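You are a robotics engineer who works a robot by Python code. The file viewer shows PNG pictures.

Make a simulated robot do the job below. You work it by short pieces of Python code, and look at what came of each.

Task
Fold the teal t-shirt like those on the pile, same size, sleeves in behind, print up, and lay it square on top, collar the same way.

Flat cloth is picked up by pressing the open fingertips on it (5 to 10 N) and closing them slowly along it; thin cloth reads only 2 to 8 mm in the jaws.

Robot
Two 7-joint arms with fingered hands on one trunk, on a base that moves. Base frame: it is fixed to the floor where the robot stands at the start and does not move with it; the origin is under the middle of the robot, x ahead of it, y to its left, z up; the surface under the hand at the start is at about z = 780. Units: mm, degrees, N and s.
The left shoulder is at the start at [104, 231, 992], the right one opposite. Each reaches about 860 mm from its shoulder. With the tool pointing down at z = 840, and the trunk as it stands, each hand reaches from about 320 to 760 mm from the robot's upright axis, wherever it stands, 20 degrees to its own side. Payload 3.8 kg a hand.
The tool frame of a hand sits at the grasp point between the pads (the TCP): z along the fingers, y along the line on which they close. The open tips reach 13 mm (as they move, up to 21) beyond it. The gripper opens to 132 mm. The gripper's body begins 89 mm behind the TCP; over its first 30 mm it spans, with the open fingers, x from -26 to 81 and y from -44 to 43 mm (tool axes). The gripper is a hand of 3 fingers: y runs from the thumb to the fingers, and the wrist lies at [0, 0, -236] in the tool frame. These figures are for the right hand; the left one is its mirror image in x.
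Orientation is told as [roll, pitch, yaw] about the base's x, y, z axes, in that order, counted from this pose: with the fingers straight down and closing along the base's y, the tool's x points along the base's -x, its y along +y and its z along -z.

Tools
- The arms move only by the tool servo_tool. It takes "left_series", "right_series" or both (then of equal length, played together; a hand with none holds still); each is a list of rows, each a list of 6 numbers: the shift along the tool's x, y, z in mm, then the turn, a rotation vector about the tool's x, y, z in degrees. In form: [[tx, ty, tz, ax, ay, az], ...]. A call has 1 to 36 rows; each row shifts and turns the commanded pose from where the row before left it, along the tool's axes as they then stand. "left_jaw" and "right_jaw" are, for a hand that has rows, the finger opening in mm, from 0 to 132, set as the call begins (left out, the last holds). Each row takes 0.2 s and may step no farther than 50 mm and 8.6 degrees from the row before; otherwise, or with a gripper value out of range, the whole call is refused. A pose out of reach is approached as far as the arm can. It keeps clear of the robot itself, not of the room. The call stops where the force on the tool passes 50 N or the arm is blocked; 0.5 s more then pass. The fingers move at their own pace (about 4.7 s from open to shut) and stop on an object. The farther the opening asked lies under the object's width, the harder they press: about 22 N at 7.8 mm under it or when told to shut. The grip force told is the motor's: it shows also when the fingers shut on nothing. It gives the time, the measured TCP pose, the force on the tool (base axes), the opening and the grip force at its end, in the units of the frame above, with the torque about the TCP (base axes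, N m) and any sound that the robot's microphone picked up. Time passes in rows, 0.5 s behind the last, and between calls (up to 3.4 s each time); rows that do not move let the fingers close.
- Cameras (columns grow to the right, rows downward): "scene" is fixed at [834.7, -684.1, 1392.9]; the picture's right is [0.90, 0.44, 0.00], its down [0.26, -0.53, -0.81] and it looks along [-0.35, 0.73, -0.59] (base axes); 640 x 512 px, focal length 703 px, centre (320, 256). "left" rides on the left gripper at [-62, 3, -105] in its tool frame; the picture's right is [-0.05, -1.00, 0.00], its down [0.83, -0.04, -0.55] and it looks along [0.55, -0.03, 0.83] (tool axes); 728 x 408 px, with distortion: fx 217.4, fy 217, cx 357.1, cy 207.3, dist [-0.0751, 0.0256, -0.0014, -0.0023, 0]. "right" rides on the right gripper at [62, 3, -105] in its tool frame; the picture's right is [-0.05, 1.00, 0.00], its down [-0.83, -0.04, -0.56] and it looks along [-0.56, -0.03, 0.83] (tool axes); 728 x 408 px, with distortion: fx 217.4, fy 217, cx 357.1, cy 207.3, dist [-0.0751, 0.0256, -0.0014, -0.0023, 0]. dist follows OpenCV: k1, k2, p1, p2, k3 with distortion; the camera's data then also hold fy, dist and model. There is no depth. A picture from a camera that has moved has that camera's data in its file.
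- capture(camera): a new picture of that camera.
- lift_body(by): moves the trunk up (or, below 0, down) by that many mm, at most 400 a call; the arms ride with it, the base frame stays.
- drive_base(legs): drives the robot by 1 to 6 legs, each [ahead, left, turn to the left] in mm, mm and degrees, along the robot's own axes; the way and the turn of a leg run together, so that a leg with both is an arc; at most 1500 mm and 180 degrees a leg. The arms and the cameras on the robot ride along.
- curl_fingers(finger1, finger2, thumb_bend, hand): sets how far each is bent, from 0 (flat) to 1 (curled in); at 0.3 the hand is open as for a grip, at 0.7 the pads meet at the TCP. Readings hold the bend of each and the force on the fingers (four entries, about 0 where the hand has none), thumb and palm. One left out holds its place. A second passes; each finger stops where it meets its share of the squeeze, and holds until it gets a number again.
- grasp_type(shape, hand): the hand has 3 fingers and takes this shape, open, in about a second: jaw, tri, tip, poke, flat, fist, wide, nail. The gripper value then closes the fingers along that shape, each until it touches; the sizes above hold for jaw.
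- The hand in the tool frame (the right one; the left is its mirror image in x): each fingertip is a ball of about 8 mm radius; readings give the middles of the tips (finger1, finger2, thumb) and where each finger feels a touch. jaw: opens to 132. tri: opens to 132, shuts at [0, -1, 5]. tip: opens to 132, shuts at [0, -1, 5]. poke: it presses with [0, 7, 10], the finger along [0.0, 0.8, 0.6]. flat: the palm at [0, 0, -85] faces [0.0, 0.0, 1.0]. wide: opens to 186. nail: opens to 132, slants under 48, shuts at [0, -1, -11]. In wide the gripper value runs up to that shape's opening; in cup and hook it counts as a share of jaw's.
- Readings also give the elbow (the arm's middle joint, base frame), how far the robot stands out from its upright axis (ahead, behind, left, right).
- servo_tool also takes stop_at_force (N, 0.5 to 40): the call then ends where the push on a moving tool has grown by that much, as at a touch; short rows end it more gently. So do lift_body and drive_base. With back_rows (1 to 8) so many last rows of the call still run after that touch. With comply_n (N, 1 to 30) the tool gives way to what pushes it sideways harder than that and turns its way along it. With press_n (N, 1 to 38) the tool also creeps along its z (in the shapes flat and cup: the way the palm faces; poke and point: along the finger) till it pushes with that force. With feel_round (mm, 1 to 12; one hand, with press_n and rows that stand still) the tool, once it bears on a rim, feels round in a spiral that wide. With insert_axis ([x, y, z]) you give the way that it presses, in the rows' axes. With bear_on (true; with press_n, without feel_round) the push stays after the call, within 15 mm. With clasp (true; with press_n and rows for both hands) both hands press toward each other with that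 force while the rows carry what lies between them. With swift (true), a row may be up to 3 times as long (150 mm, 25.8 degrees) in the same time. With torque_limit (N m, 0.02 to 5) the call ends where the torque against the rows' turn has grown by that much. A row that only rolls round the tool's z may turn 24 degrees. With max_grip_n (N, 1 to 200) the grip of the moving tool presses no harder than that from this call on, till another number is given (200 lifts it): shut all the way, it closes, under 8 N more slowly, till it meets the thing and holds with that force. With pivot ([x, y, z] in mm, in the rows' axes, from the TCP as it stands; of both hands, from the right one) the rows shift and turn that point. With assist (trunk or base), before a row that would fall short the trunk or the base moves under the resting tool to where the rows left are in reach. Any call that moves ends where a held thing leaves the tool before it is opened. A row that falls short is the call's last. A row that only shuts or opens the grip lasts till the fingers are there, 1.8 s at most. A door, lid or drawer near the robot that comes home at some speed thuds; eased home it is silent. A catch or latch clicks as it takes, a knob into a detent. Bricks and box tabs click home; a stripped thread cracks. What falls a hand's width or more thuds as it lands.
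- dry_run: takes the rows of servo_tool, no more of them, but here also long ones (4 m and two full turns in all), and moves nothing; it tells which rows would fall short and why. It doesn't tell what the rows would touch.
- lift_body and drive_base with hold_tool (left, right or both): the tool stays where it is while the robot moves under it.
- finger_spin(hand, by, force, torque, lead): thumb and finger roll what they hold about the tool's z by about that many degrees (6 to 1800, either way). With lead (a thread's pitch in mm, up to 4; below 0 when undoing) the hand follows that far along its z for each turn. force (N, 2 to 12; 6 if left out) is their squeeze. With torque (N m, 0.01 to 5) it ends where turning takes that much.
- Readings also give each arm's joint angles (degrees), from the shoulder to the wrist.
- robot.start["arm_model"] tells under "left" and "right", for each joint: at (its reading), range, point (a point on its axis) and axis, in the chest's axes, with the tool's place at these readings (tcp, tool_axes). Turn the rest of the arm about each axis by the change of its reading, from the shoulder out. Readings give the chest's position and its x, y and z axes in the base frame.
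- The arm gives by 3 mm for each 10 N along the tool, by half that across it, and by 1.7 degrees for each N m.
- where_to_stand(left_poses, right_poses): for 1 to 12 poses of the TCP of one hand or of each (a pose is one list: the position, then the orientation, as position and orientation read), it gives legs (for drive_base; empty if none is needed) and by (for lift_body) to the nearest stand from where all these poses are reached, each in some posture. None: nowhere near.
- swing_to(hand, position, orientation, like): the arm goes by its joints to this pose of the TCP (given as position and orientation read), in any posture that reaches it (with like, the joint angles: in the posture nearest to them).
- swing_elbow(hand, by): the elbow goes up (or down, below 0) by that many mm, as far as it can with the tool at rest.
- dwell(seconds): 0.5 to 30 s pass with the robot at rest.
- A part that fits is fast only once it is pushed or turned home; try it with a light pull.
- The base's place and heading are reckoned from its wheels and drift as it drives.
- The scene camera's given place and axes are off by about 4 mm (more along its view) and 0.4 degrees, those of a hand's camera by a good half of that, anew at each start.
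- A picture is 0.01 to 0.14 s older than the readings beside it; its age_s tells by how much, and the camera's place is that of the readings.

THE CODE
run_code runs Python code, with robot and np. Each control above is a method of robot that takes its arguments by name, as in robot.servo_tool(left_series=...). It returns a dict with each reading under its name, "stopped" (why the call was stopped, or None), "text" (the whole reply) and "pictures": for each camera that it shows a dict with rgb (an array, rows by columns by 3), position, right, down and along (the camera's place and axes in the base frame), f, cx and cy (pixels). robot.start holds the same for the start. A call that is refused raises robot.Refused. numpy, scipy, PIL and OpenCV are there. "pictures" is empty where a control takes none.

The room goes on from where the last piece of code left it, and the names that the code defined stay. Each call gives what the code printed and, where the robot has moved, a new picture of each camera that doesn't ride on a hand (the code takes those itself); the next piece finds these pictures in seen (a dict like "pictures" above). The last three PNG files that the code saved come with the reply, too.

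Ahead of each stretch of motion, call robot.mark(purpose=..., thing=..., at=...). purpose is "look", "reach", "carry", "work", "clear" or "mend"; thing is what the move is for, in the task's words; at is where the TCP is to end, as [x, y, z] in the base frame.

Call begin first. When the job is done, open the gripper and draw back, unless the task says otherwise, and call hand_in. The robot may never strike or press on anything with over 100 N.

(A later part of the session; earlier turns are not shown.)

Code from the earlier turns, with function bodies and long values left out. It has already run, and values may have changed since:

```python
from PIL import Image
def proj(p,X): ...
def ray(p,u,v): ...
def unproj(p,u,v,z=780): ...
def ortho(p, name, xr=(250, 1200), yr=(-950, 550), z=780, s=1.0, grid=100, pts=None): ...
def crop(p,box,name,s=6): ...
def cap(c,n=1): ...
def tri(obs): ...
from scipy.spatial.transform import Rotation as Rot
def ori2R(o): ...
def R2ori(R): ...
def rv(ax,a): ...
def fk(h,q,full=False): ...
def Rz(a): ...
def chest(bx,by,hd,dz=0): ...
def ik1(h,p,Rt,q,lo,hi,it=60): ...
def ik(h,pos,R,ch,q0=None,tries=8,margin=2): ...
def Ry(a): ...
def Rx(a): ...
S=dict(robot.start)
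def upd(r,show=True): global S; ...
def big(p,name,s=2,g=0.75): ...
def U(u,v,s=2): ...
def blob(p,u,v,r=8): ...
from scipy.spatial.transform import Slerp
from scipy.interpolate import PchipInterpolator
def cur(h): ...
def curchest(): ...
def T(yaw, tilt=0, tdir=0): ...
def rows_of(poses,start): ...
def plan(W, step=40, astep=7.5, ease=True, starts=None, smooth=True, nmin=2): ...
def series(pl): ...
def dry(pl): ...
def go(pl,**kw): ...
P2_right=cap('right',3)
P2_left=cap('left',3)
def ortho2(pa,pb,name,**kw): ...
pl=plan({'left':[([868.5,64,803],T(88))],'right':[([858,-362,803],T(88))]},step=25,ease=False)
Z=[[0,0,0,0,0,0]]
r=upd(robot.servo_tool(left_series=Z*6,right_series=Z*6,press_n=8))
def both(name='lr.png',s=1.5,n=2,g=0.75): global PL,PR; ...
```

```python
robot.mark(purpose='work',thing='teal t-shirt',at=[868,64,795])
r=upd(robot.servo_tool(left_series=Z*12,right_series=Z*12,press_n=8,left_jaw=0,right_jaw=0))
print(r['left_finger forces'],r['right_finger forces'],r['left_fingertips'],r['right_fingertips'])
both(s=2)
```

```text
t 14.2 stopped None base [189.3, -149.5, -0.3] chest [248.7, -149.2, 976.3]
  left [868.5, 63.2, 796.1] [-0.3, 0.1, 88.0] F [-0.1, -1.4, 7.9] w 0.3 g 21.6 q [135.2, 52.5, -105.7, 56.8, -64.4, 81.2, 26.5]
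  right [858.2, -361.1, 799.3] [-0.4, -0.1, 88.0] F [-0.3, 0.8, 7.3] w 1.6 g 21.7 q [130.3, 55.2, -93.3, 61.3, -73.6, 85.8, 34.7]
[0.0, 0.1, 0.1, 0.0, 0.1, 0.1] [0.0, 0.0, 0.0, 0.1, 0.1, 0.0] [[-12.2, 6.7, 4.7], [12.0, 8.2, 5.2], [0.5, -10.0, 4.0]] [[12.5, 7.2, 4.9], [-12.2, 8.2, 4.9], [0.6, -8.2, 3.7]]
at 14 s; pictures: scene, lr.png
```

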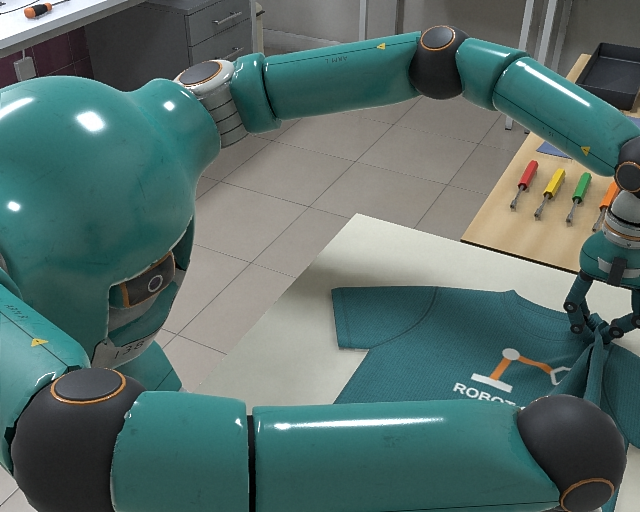

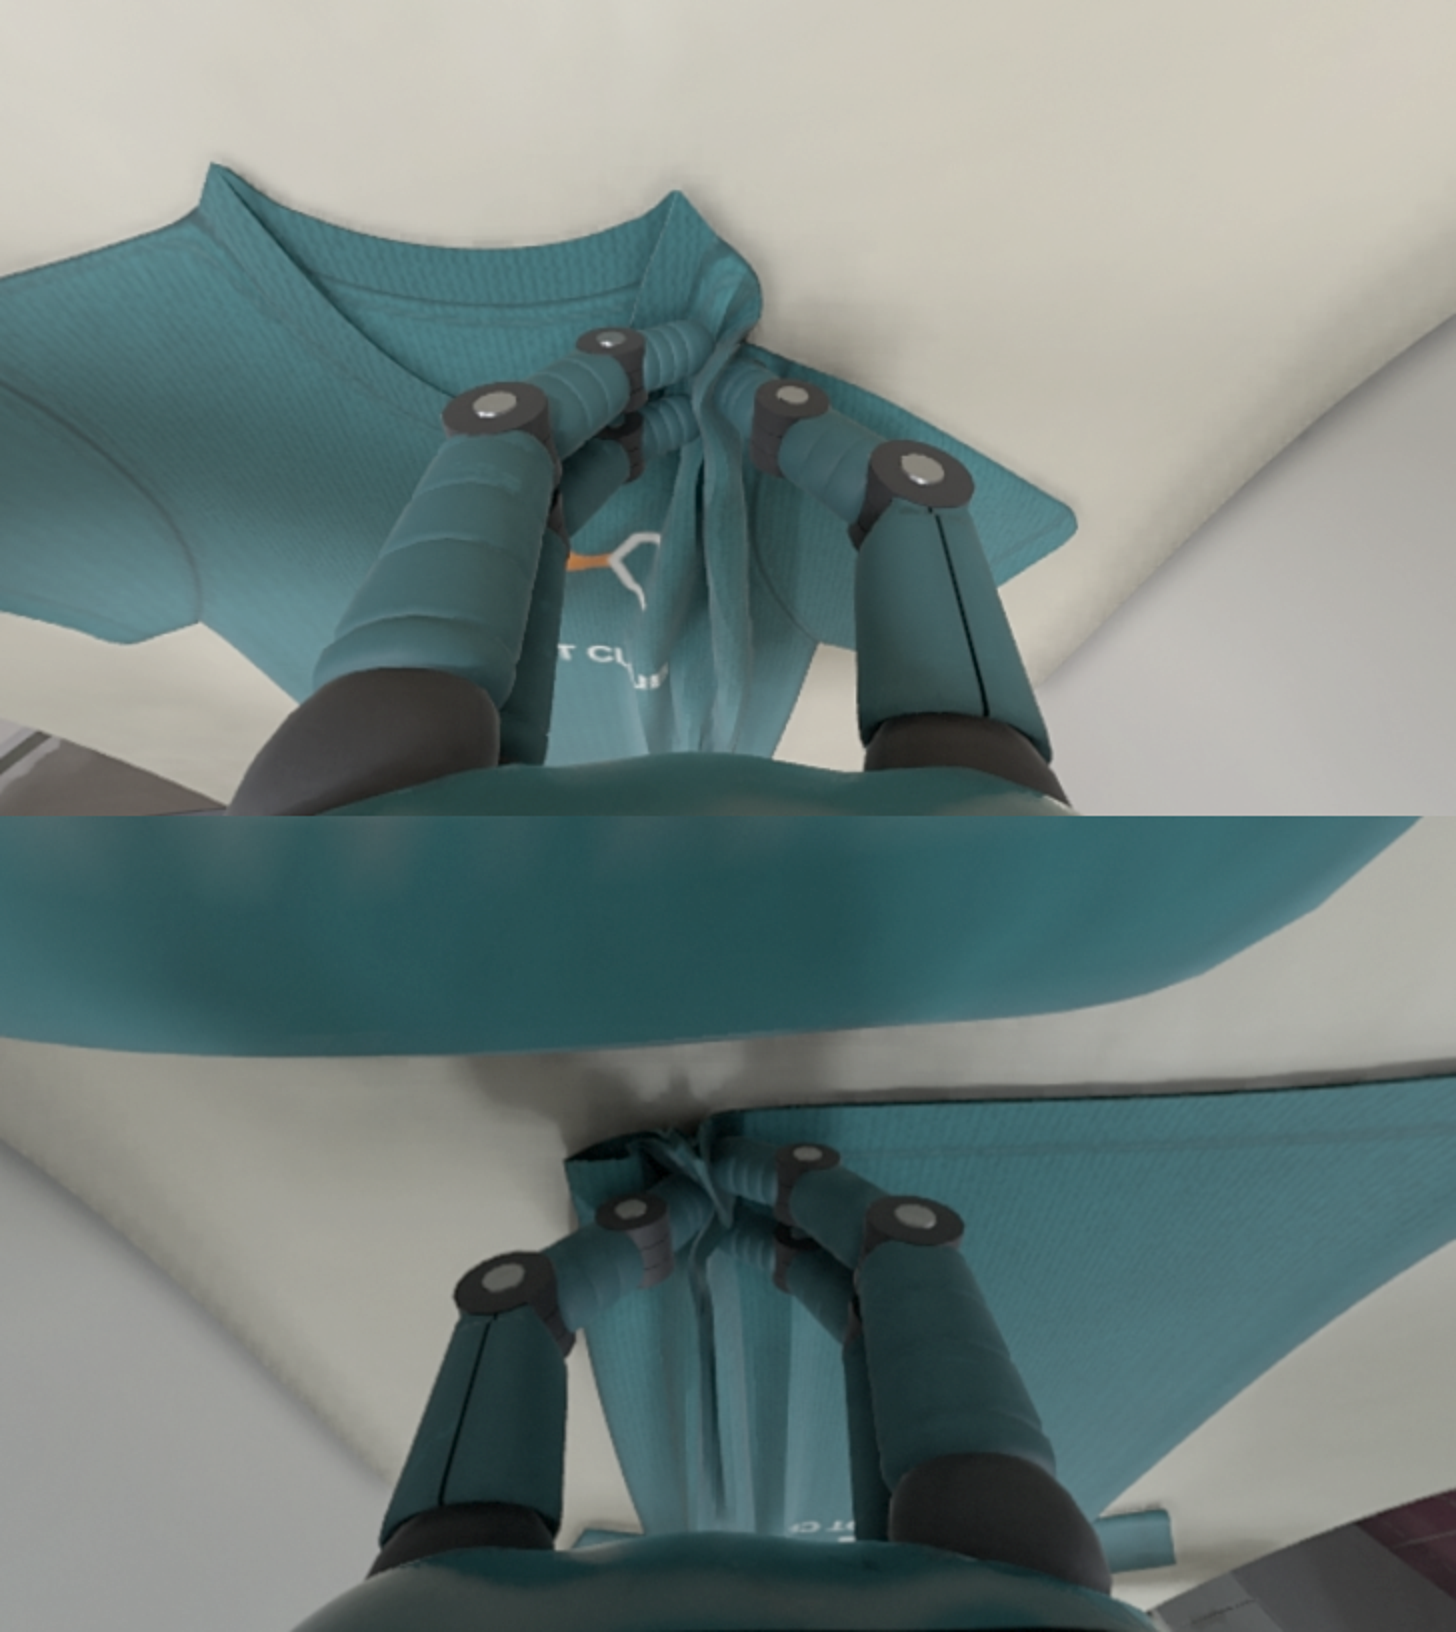

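```python
robot.mark(purpose='work',thing='teal t-shirt',at=[900,64,1200])
pl=plan({'left':[([868,65,830],T(88,0,-2)),([870,66,930],T(88,15,-2))],'right':[([858,-362,833],T(88,0,-2)),([858,-363,933],T(88,15,-2))]},step=22)
dry(pl)
r=go(pl)
both(s=2)
```

```text
rows 9 every row is in reach
left fingertips at the last pose, as now bent (base frame): [[866.0, 79.0, 918.0], [864.0, 55.0, 918.0], [881.0, 66.0, 923.0]]
right fingertips at the last pose, as now bent (base frame): [[852.0, -375.0, 920.0], [853.0, -351.0, 920.0], [868.0, -364.0, 925.0]]
t 16.6 stopped None base [189.3, -149.5, -0.3] chest [249.7, -149.1, 976.4]
  left [870.8, 65.6, 924.5] [-14.4, -0.3, 88.1] F [0.2, -1.5, -0.3] w 0.0 g 22.5 q [148.2, 62.0, -103.2, 70.1, -71.3, 80.6, 34.2]
  right [859.2, -363.5, 927.3] [-14.3, 0.1, 88.0] F [0.0, 1.7, -0.5] w 0.9 g 22.0 q [141.7, 63.5, -89.9, 73.2, -79.4, 87.2, 41.7]
at 17 s; pictures: scene, lr.png
```

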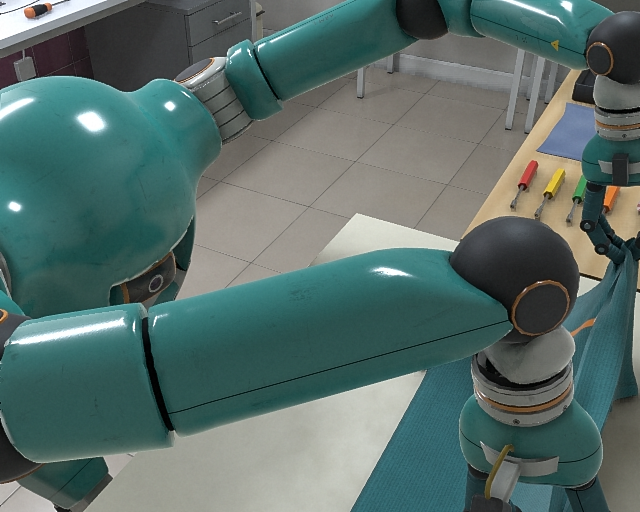

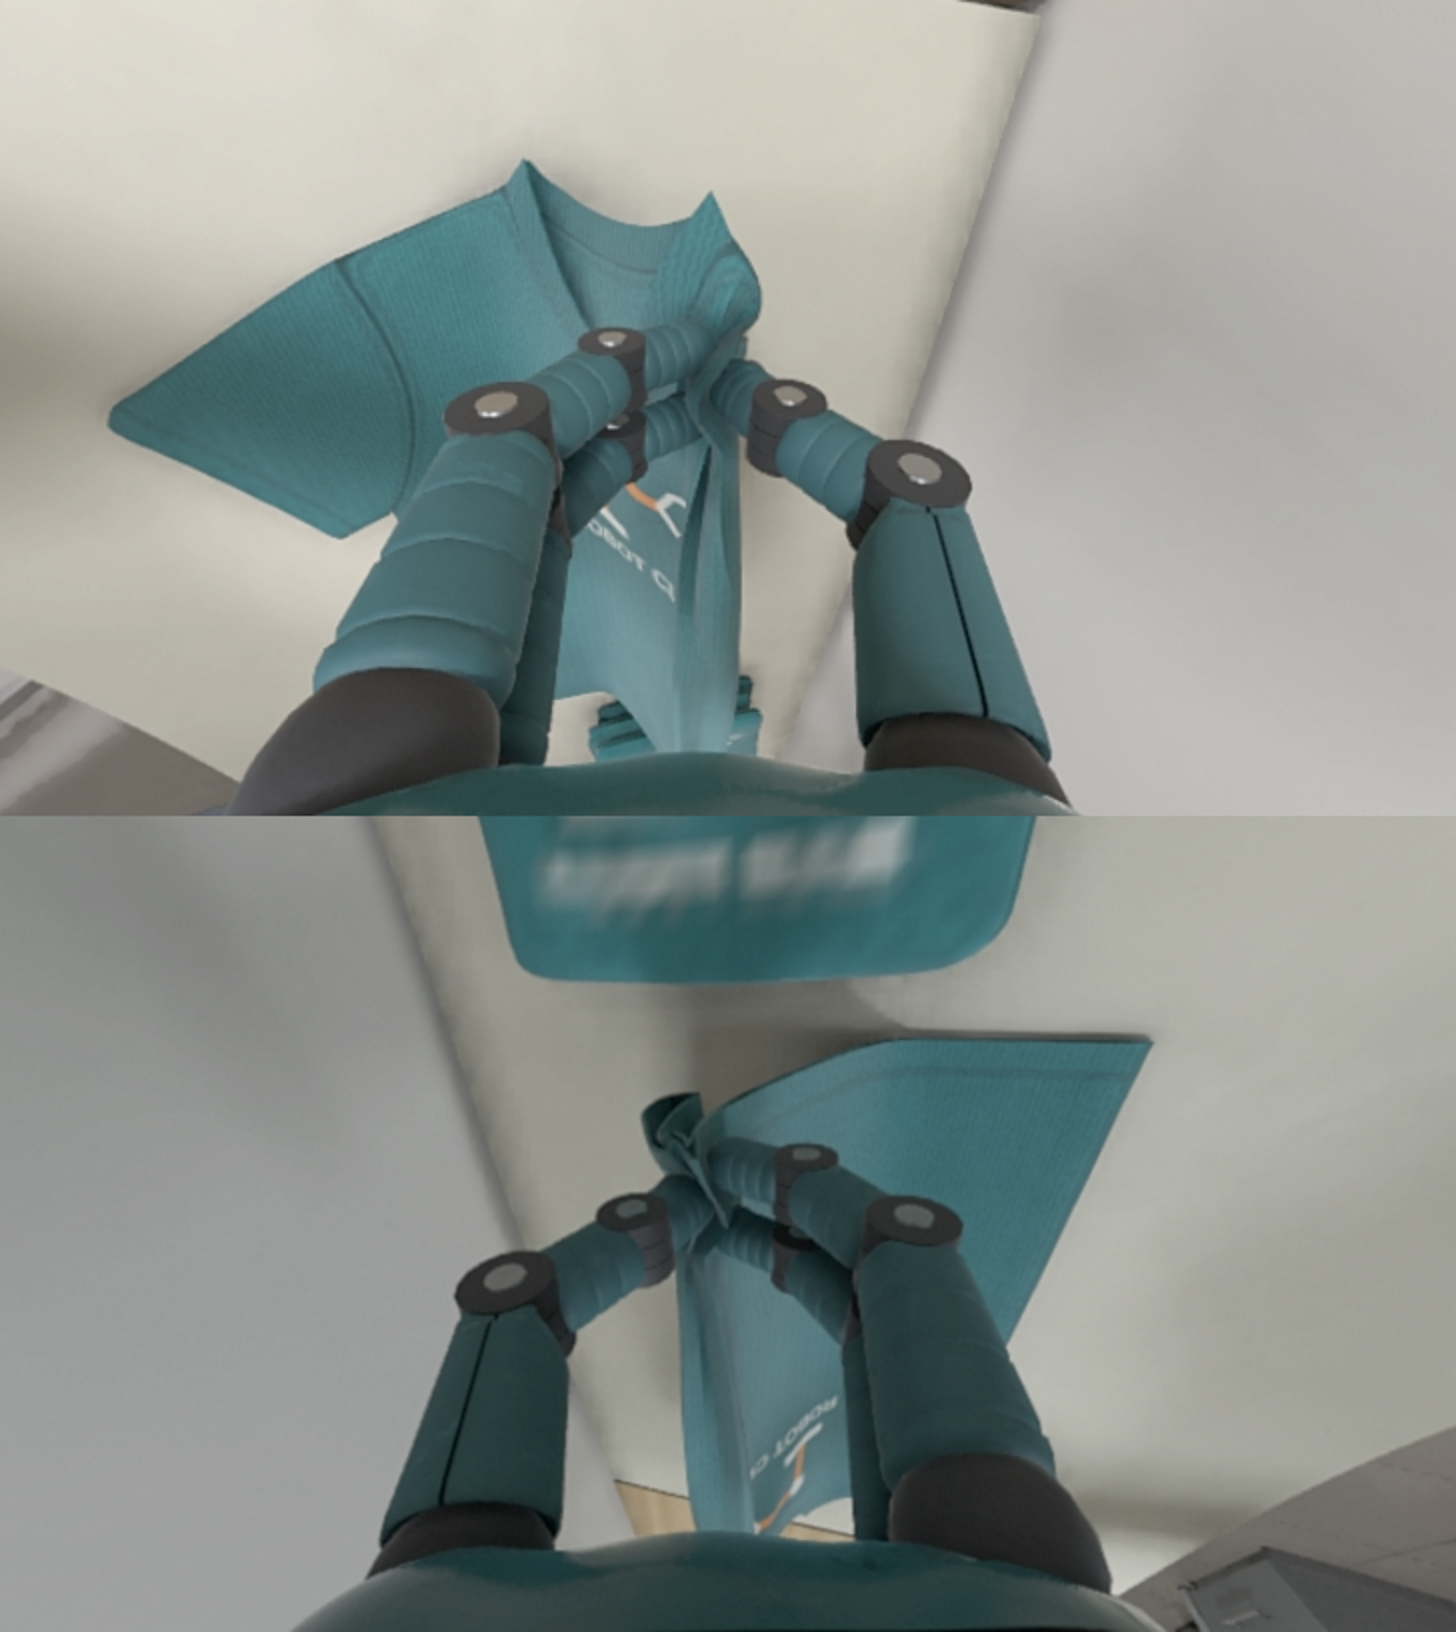

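```python
def longdry(W):
    kw={h+'_series':rows_of([(np.array(p,float),R) for p,R in W[h]],cur(h)) for h in W}
    r=robot.dry_run(**kw); print('\n'.join(l for l in r['text'].split('\n') if 'fingertips' not in l))
for x,t in [(580,45),(580,30),(620,45),(640,30),(580,10)]:
    print(x,t); longdry({'left':[([x,66,800],T(88,t,-2))],'right':[([x-12,-363,800],T(88,t,-2))]})
    print(robot.where_to_stand(left_poses=[[x,66,800,*R2ori(T(88,t,-2))]],right_poses=[[x-12,-363,800,*R2ori(T(88,t,-2))]])['text'].replace('\n',' '))
```

```text
580 45
left hand would fall short: row 1 (row 1: joint 4 at its end (1 is at the shoulder); short by 105.0 mm and 10.0 degrees; the last pose is in reach with the trunk moved by 200.0 mm; with assist the robot looks for a place from which the rows are in reach)
right hand would fall short: row 1 (row 1: joint 4 at its end (1 is at the shoulder); short by 114.0 mm and 11.0 degrees; the last pose is in reach with the trunk moved by 200.0 mm; with assist the robot looks for a place from which the rows are in reach)
legs: [] by: 200.0
580 30
left hand would fall short: row 1 (row 1: joint 1, 4 at its end (1 is at the shoulder); short by 69.0 mm and 3.0 degrees; the last pose is in reach with the trunk moved by -150.0 mm; with assist the robot looks for a place from which the rows are in reach)
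right hand would fall short: row 1 (row 1: joint 1, 4 at its end (1 is at the shoulder); short by 78.0 mm and 4.0 degrees; the last pose is in reach with the trunk moved by 150.0 mm; with assist the robot looks for a place from which the rows are in reach)
legs: [[-75.0, 0.0, 0.0]] by: 0.0
620 45
left hand would fall short: row 1 (row 1: joint 4 at its end (1 is at the shoulder); short by 73.0 mm and 8.0 degrees; the last pose is in reach with the trunk moved by 150.0 mm; with assist the robot looks for a place from which the rows are in reach)
right hand would fall short: row 1 (row 1: joint 4 at its end (1 is at the shoulder); short by 82.0 mm and 9.0 degrees; the last pose is in reach with the trunk moved by 150.0 mm; with assist the robot looks for a place from which the rows are in reach)
legs: [[-75.0, 0.0, 0.0]] by: 0.0
640 30
left hand would fall short: row 1 (row 1: joint 4 at its end (1 is at the shoulder); short by 19.0 mm and 1.0 degrees; another posture of the arm reaches the last pose; with assist the robot looks for a place from which the rows are in reach)
right hand would fall short: row 1 (row 1: joint 4 at its end (1 is at the shoulder); short by 30.0 mm and 2.0 degrees; another posture of the arm reaches the last pose; with assist the robot looks for a place from which the rows are in reach)
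legs: [] by: 0.0
580 10
right hand would fall short: row 1 (row 1: joint 4 at its end (1 is at the shoulder); short by 14.0 mm and 0.0 degrees; another posture of the arm reaches the last pose; with assist the robot looks for a place from which the rows are in reach)
legs: [] by: 0.0
at 18 s; pictures: scene
```

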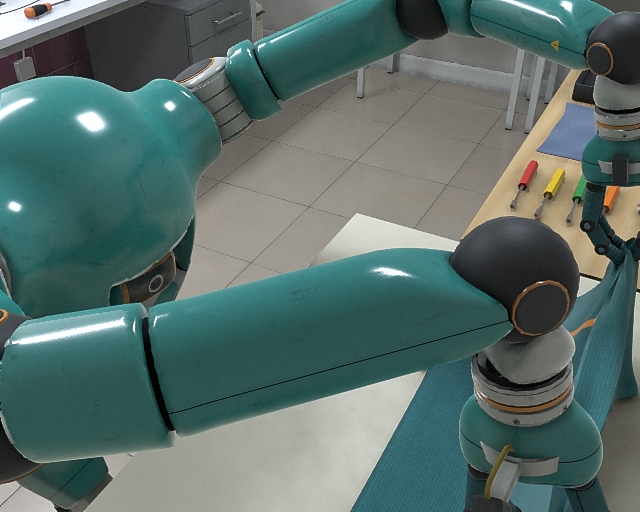

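```python
robot.mark(purpose='work',thing='teal t-shirt',at=[925,64,1180])
pl=plan({'left':[([925,64,980],T(88,52,-2))],'right':[([913,-365,983],T(88,52,-2))]},step=25)
dry(pl)
r=go(pl)
r=upd(robot.lift_body(by=200))
print(S['chest axes'],S['trunk travel left (down, up)'],S['stands out'])
both(s=2)
```

```text
rows 8 every row is in reach
left fingertips at the last pose, as now bent (base frame): [[925.0, 77.0, 972.0], [924.0, 53.0, 972.0], [933.0, 65.0, 985.0]]
right fingertips at the last pose, as now bent (base frame): [[912.0, -377.0, 975.0], [912.0, -353.0, 974.0], [920.0, -365.0, 987.0]]
t 20.4 stopped None base [189.3, -149.5, -0.3] chest [249.8, -149.0, 976.5]
  left [924.4, 64.2, 980.2] [-52.0, 0.2, 88.0] F [0.3, -1.1, -0.2] w 0.0 g 22.1 q [150.5, 73.6, -104.4, 94.8, -108.3, 54.2, 61.5]
  right [913.1, -364.6, 983.2] [-52.1, -0.2, 87.9] F [0.7, 2.1, -0.6] w 0.6 g 22.4 q [143.0, 74.1, -92.0, 97.4, -113.7, 64.0, 65.1]
t 23.4 stopped None base [189.5, -149.5, -0.3] chest [182.4, -148.8, 1176.2]
  left [927.0, 64.8, 1177.5] [-52.2, 0.1, 87.9] F [0.4, -1.2, 0.3] w 0.0 g 22.0 q [100.5, 56.1, -67.7, 74.1, -116.4, 61.6, 44.7]
  right [914.9, -364.3, 1180.1] [-52.1, 0.0, 88.0] F [0.7, 2.4, -0.3] w 0.6 g 21.8 q [98.4, 55.2, -62.7, 77.3, -122.1, 68.2, 49.6]
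[[0.9858, -0.0019, -0.1676], [0.0019, 1.0, -0.0001], [0.1676, -0.0002, 0.9858]] [-472.0, 9.0] [760.0, 280.0, 460.0, 460.0]
at 24 s; pictures: scene, lr.png
```

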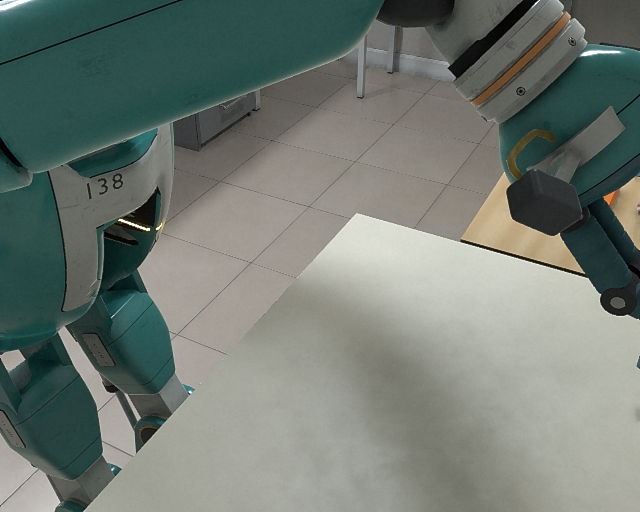

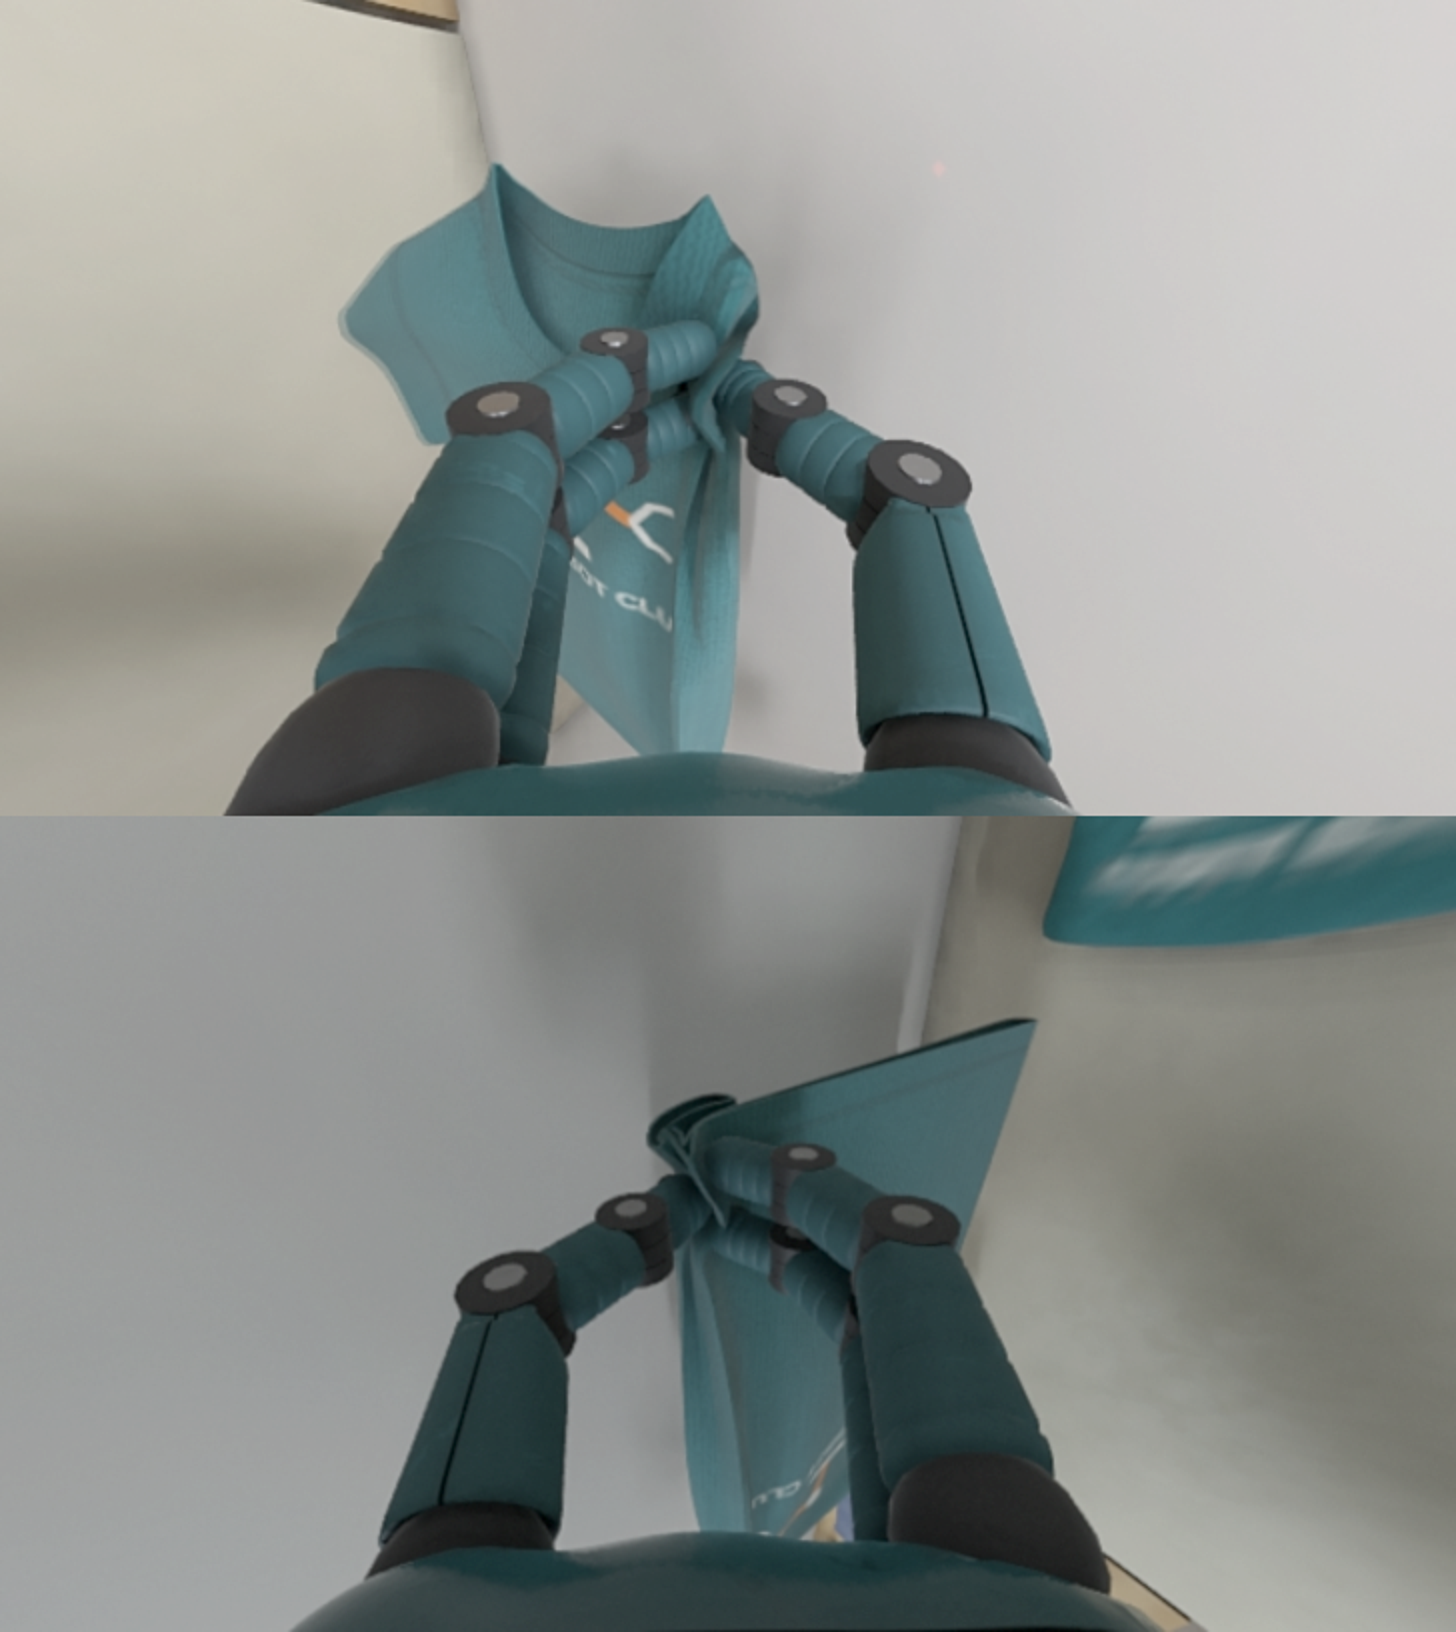

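```python
path=[(905,1138,52),(850,1095,50),(760,1015,46),(665,912,42),(600,838,40),(578,808,40)]
W={'left':[([x,66,z],T(88,t,-2)) for x,z,t in path],'right':[([x-13,-362,z+4],T(88,t,-2)) for x,z,t in path]}
pl=plan(W,step=24)
dry(pl)
ch=curchest();q={h:S[h+'_joint angles'] for h in W}
for h in W:
    for p_,R_ in [W[h][-1],([W[h][-1][0][0]-45,W[h][-1][0][1],835],T(88,25,-2))]:
        e,qq=ik(h,p_,R_,ch,q0=q[h]);print(h,round(e,1),qq.round())
```

```text
rows 24 left hand would fall short: row 22, 23 (row 22: joint 5 at its end (1 is at the shoulder); short by 9.0 mm and 0.0 degrees; another posture of the arm reaches the last pose; with assist the robot looks for a place from which the rows are in reach)
right hand would fall short: row 22, 23, 24 (row 22: joint 5 at its end (1 is at the shoulder); short by 11.0 mm and 0.0 degrees; another posture of the arm reaches the last pose; with assist the robot looks for a place from which the rows are in reach)
left fingertips at the last pose, as now bent (base frame): [[575.0, 79.0, 803.0], [574.0, 55.0, 802.0], [586.0, 66.0, 813.0]]
right fingertips at the last pose, as now bent (base frame): [[560.0, -374.0, 807.0], [561.0, -350.0, 807.0], [572.0, -362.0, 816.0]]
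left 50.1 [  48.   74.  -73.  138. -162.   72.   91.]
left 0.4 [  13.   35.  -21.  142. -158.  106.   43.]
right 24.0 [ 102.   48. -134.  138. -162.   75.  142.]
right 8.9 [  13.   33.  -23.  142. -162.  109.   45.]
at 25 s; pictures: scene
```

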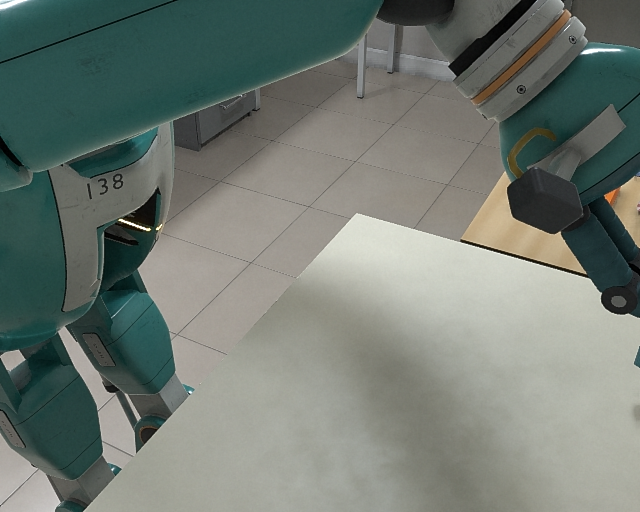

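```python
def short(r): return ' | '.join(l[:150] for l in r['text'].split('\n') if 'fingertips' not in l)
for xe,te in [(578,30),(578,20),(600,40),(600,30),(620,40),(620,30)]:
    d=xe-578
    path=[(905+d*.6,1138,52),(850+d,1095,48),(760+d,1015,42),(665+d,912,te+2),(600+d,838,te),(xe,808,te),(xe-30,822,te-5),(xe-35,870,te-15)]
    W={'left':[([x,66,z],T(88,t,-2)) for x,z,t in path],'right':[([x-13,-362,z+4],T(88,t,-2)) for x,z,t in path]}
    pl=plan(W,step=24); print(xe,te,len(pl['left']),short(robot.dry_run(**series(pl))))
```

```text
578 30 27 every row is in reach
578 20 27 every row is in reach
600 40 27 left hand would fall short: row 22 (row 22: joint 5 at its end (1 is at the shoulder); short by 12.0 mm and 0.0 degrees; another posture of the arm re | right hand would fall short: row 22 (row 22: joint 5 at its end (1 is at the shoulder); short by 14.0 mm and 0.0 degrees; another posture of the arm r
600 30 27 every row is in reach
620 40 26 right hand would fall short: row 22 (row 22: joint 5 at its end (1 is at the shoulder); short by 10.0 mm and 0.0 degrees; another posture of the arm r
620 30 26 every row is in reach
at 25 s; pictures: scene
```

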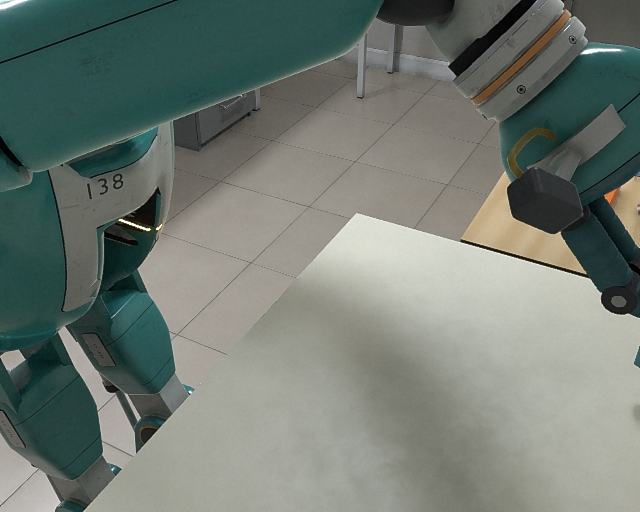

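```python
xe,te=578,31
path=[(905,1138,52),(850,1095,48),(760,1015,42),(665,912,te+1),(600,838,te-1),(xe,806,te)]
W={'left':[([x,66,z],T(88,t,-2)) for x,z,t in path],'right':[([x-13,-362,z+4],T(88,t,-2)) for x,z,t in path]}
pl=plan(W,step=22); rr=robot.dry_run(**series(pl)); print(len(pl['left']),short(rr))
if 'every row' in rr['text']:
    robot.mark(purpose='work',thing='teal t-shirt',at=[578,66,806])
    r=go(pl)
    both(s=2)
    PS=cap('scene',2); ortho(PS,'o.png',xr=(430,1000),yr=(-450,220),z=785,s=1.8,grid=50)
```

```text
26 every row is in reach
t 30.3 stopped None base [189.3, -149.5, -0.3] chest [181.0, -148.9, 1176.1]
  left [576.4, 66.1, 808.4] [-31.0, -0.1, 88.0] F [0.2, -1.0, 0.3] w 0.0 g 22.6 q [59.5, 68.9, -82.8, 135.7, -155.2, 72.2, 92.9]
  right [563.0, -362.2, 812.3] [-31.1, 0.1, 88.0] F [0.3, 1.4, 0.0] w 0.3 g 22.4 q [55.9, 66.7, -79.0, 138.1, -156.1, 79.1, 95.4]
at 31 s; pictures: scene, lr.png, o.png
```

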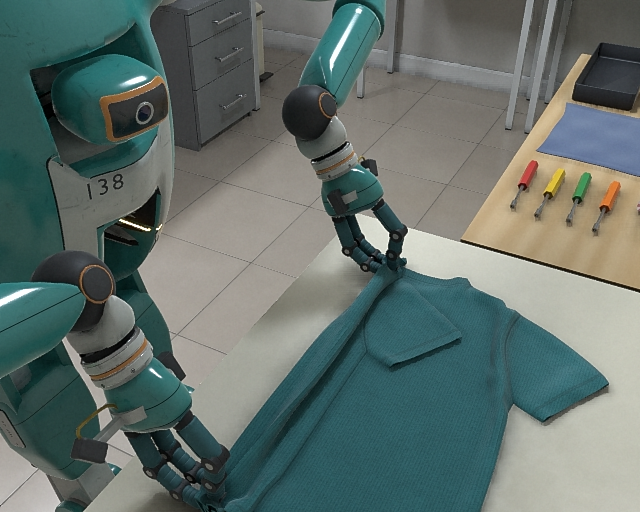

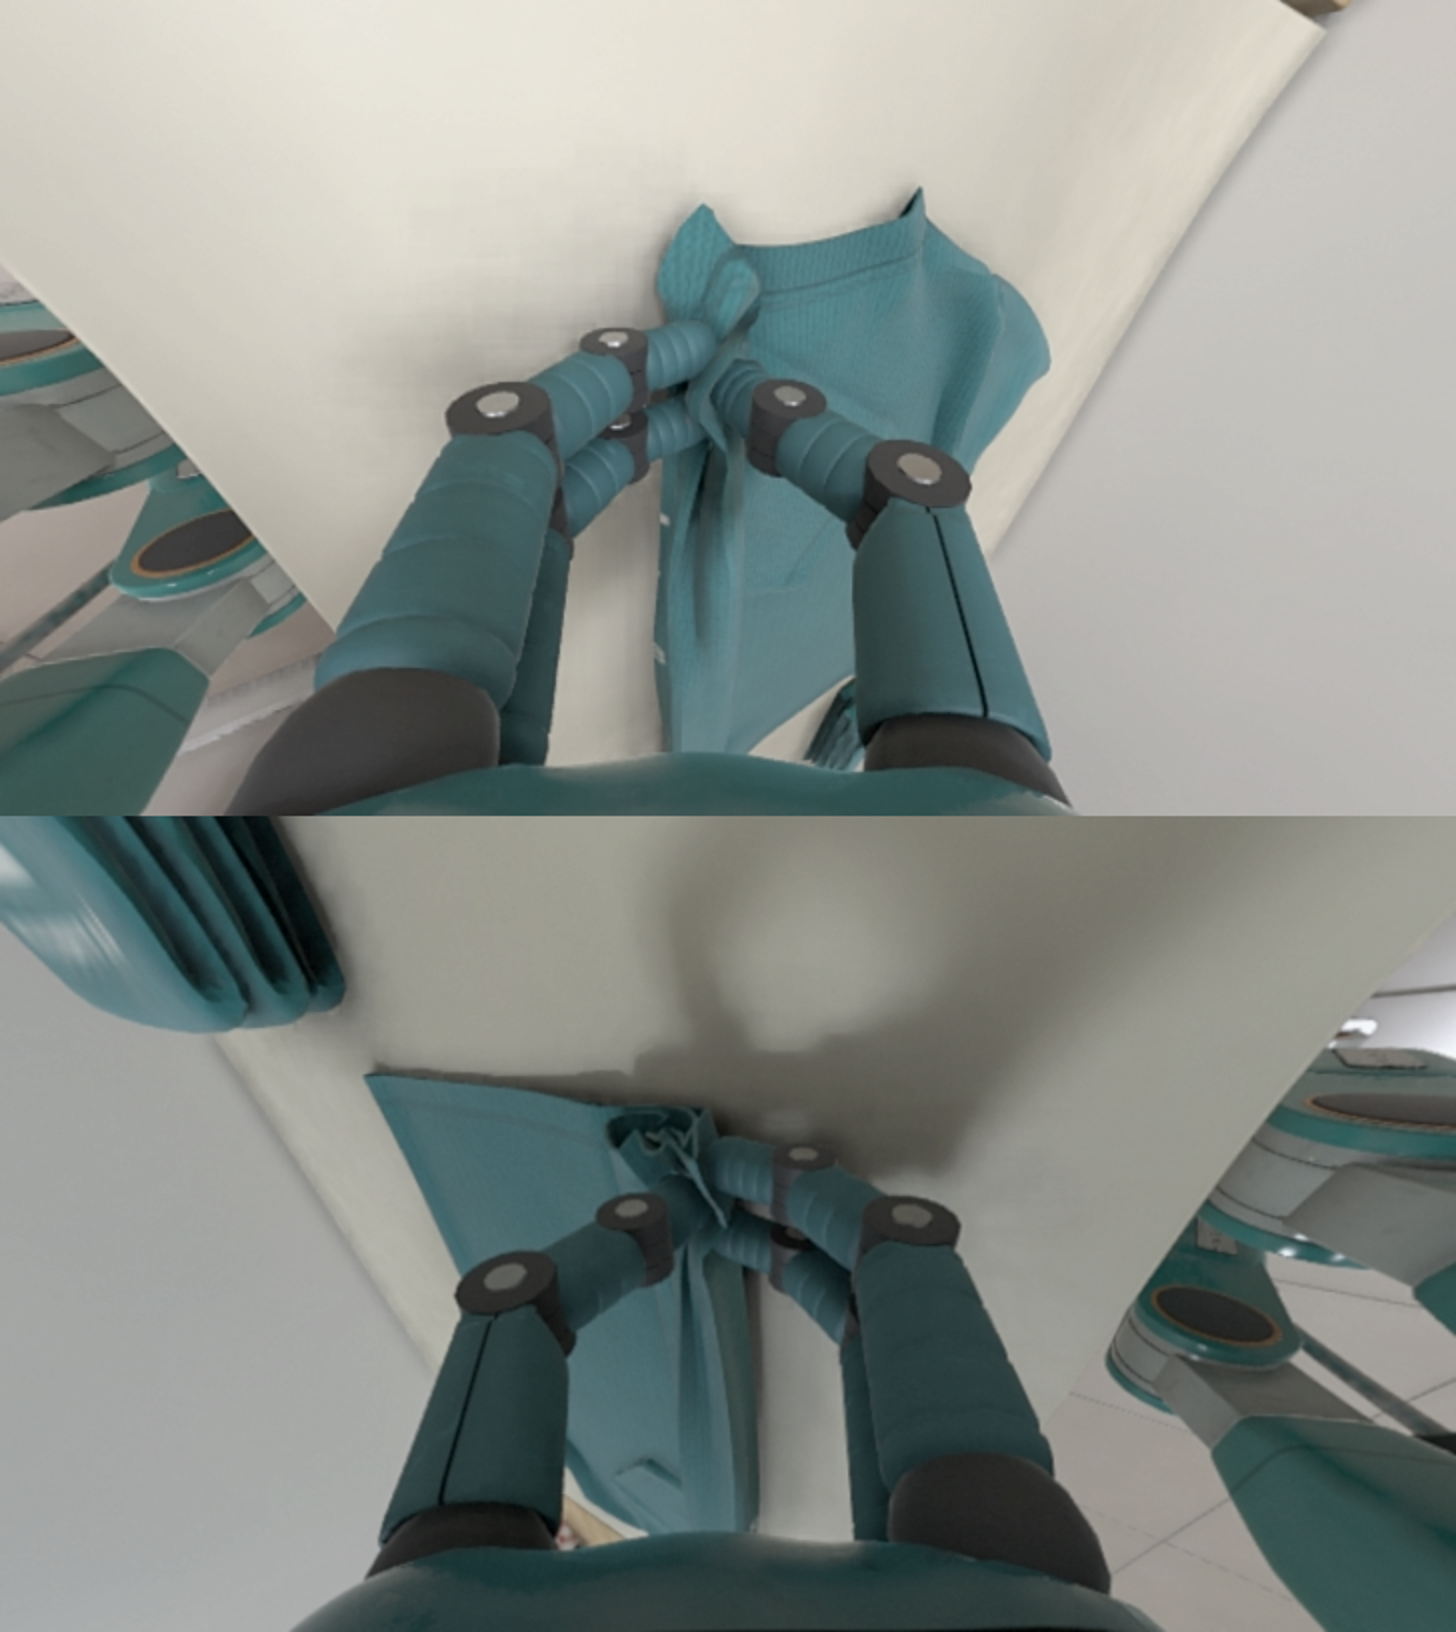

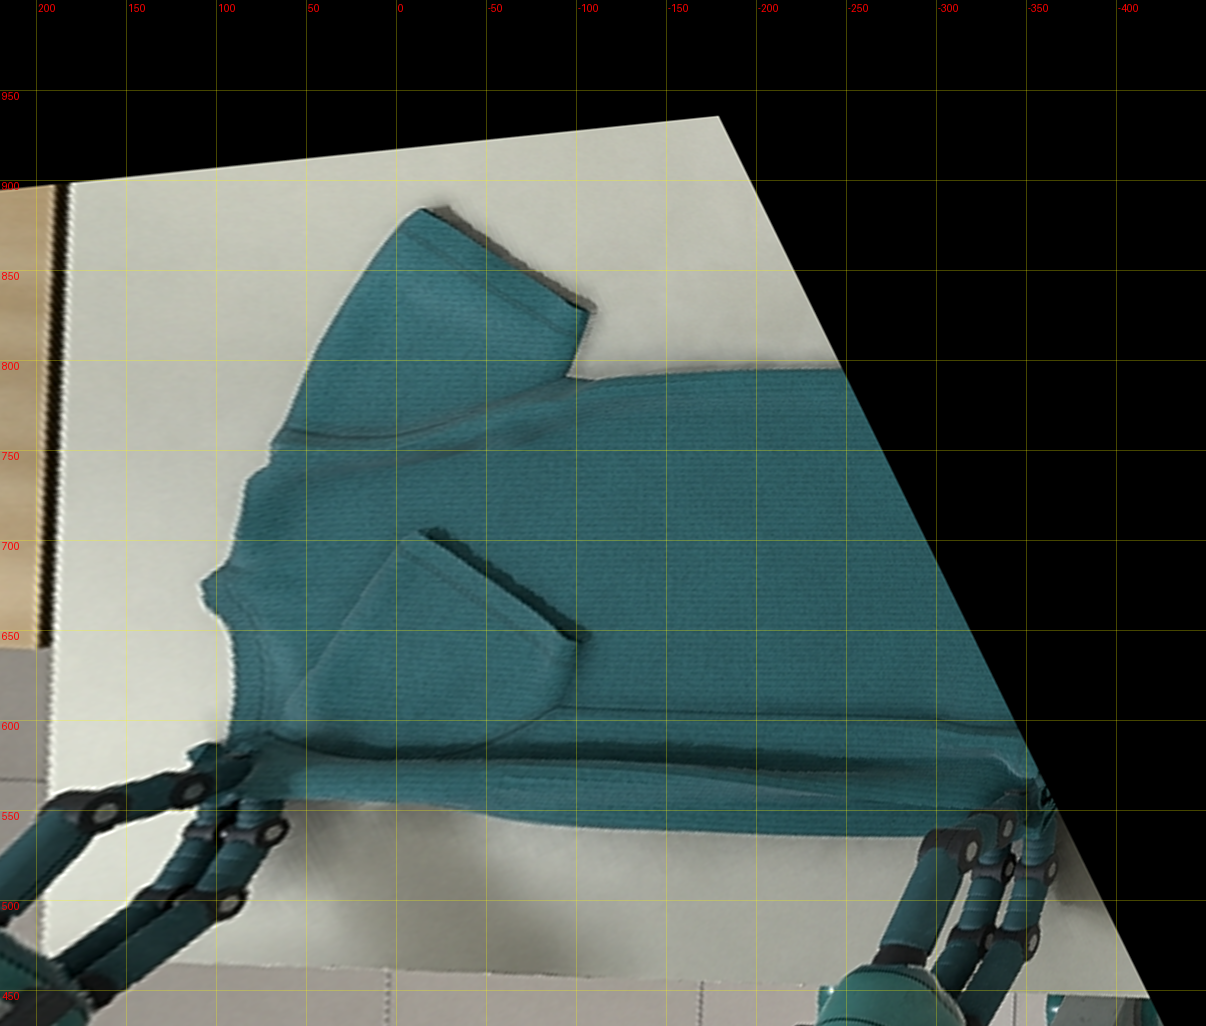

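```python
path=[(560,807,26),(530,805,16),(512,812,10),(515,870,5)]
W={'left':[([x,66,z],T(88,t,-2)) for x,z,t in path],'right':[([x-13,-362,z+4],T(88,t,-2)) for x,z,t in path]}
pl=plan(W,step=14,astep=5)
for h in pl: pl[h]=[cur(h)]*3+pl[h]
rr=robot.dry_run(**series(pl)); print(len(pl['left']),short(rr))
if 'every row' in rr['text']:
    robot.mark(purpose='clear',thing='teal t-shirt',at=[515,66,870])
    r=go(pl,left_jaw=30,right_jaw=30)
    both(s=2)
    PS=cap('scene',2); ortho(PS,'o.png',xr=(430,1000),yr=(-450,220),z=785,s=1.8,grid=50)
```

```text
14 every row is in reach
t 35.5 stopped None base [189.3, -149.5, -0.3] chest [180.5, -149.1, 1176.7]
  left [515.1, 66.1, 869.9] [-5.3, -0.1, 87.8] F [0.3, 0.0, 0.1] w 31.3 g 0.1 q [74.7, 74.1, -78.8, 136.9, -108.5, 75.4, 80.0]
  right [502.0, -361.8, 874.1] [-5.1, -0.1, 87.8] F [-0.1, 0.2, -0.1] w 31.6 g 0.0 q [69.6, 73.3, -72.4, 139.4, -108.9, 79.9, 85.4]
at 36 s; pictures: scene, lr.png, o.png
```

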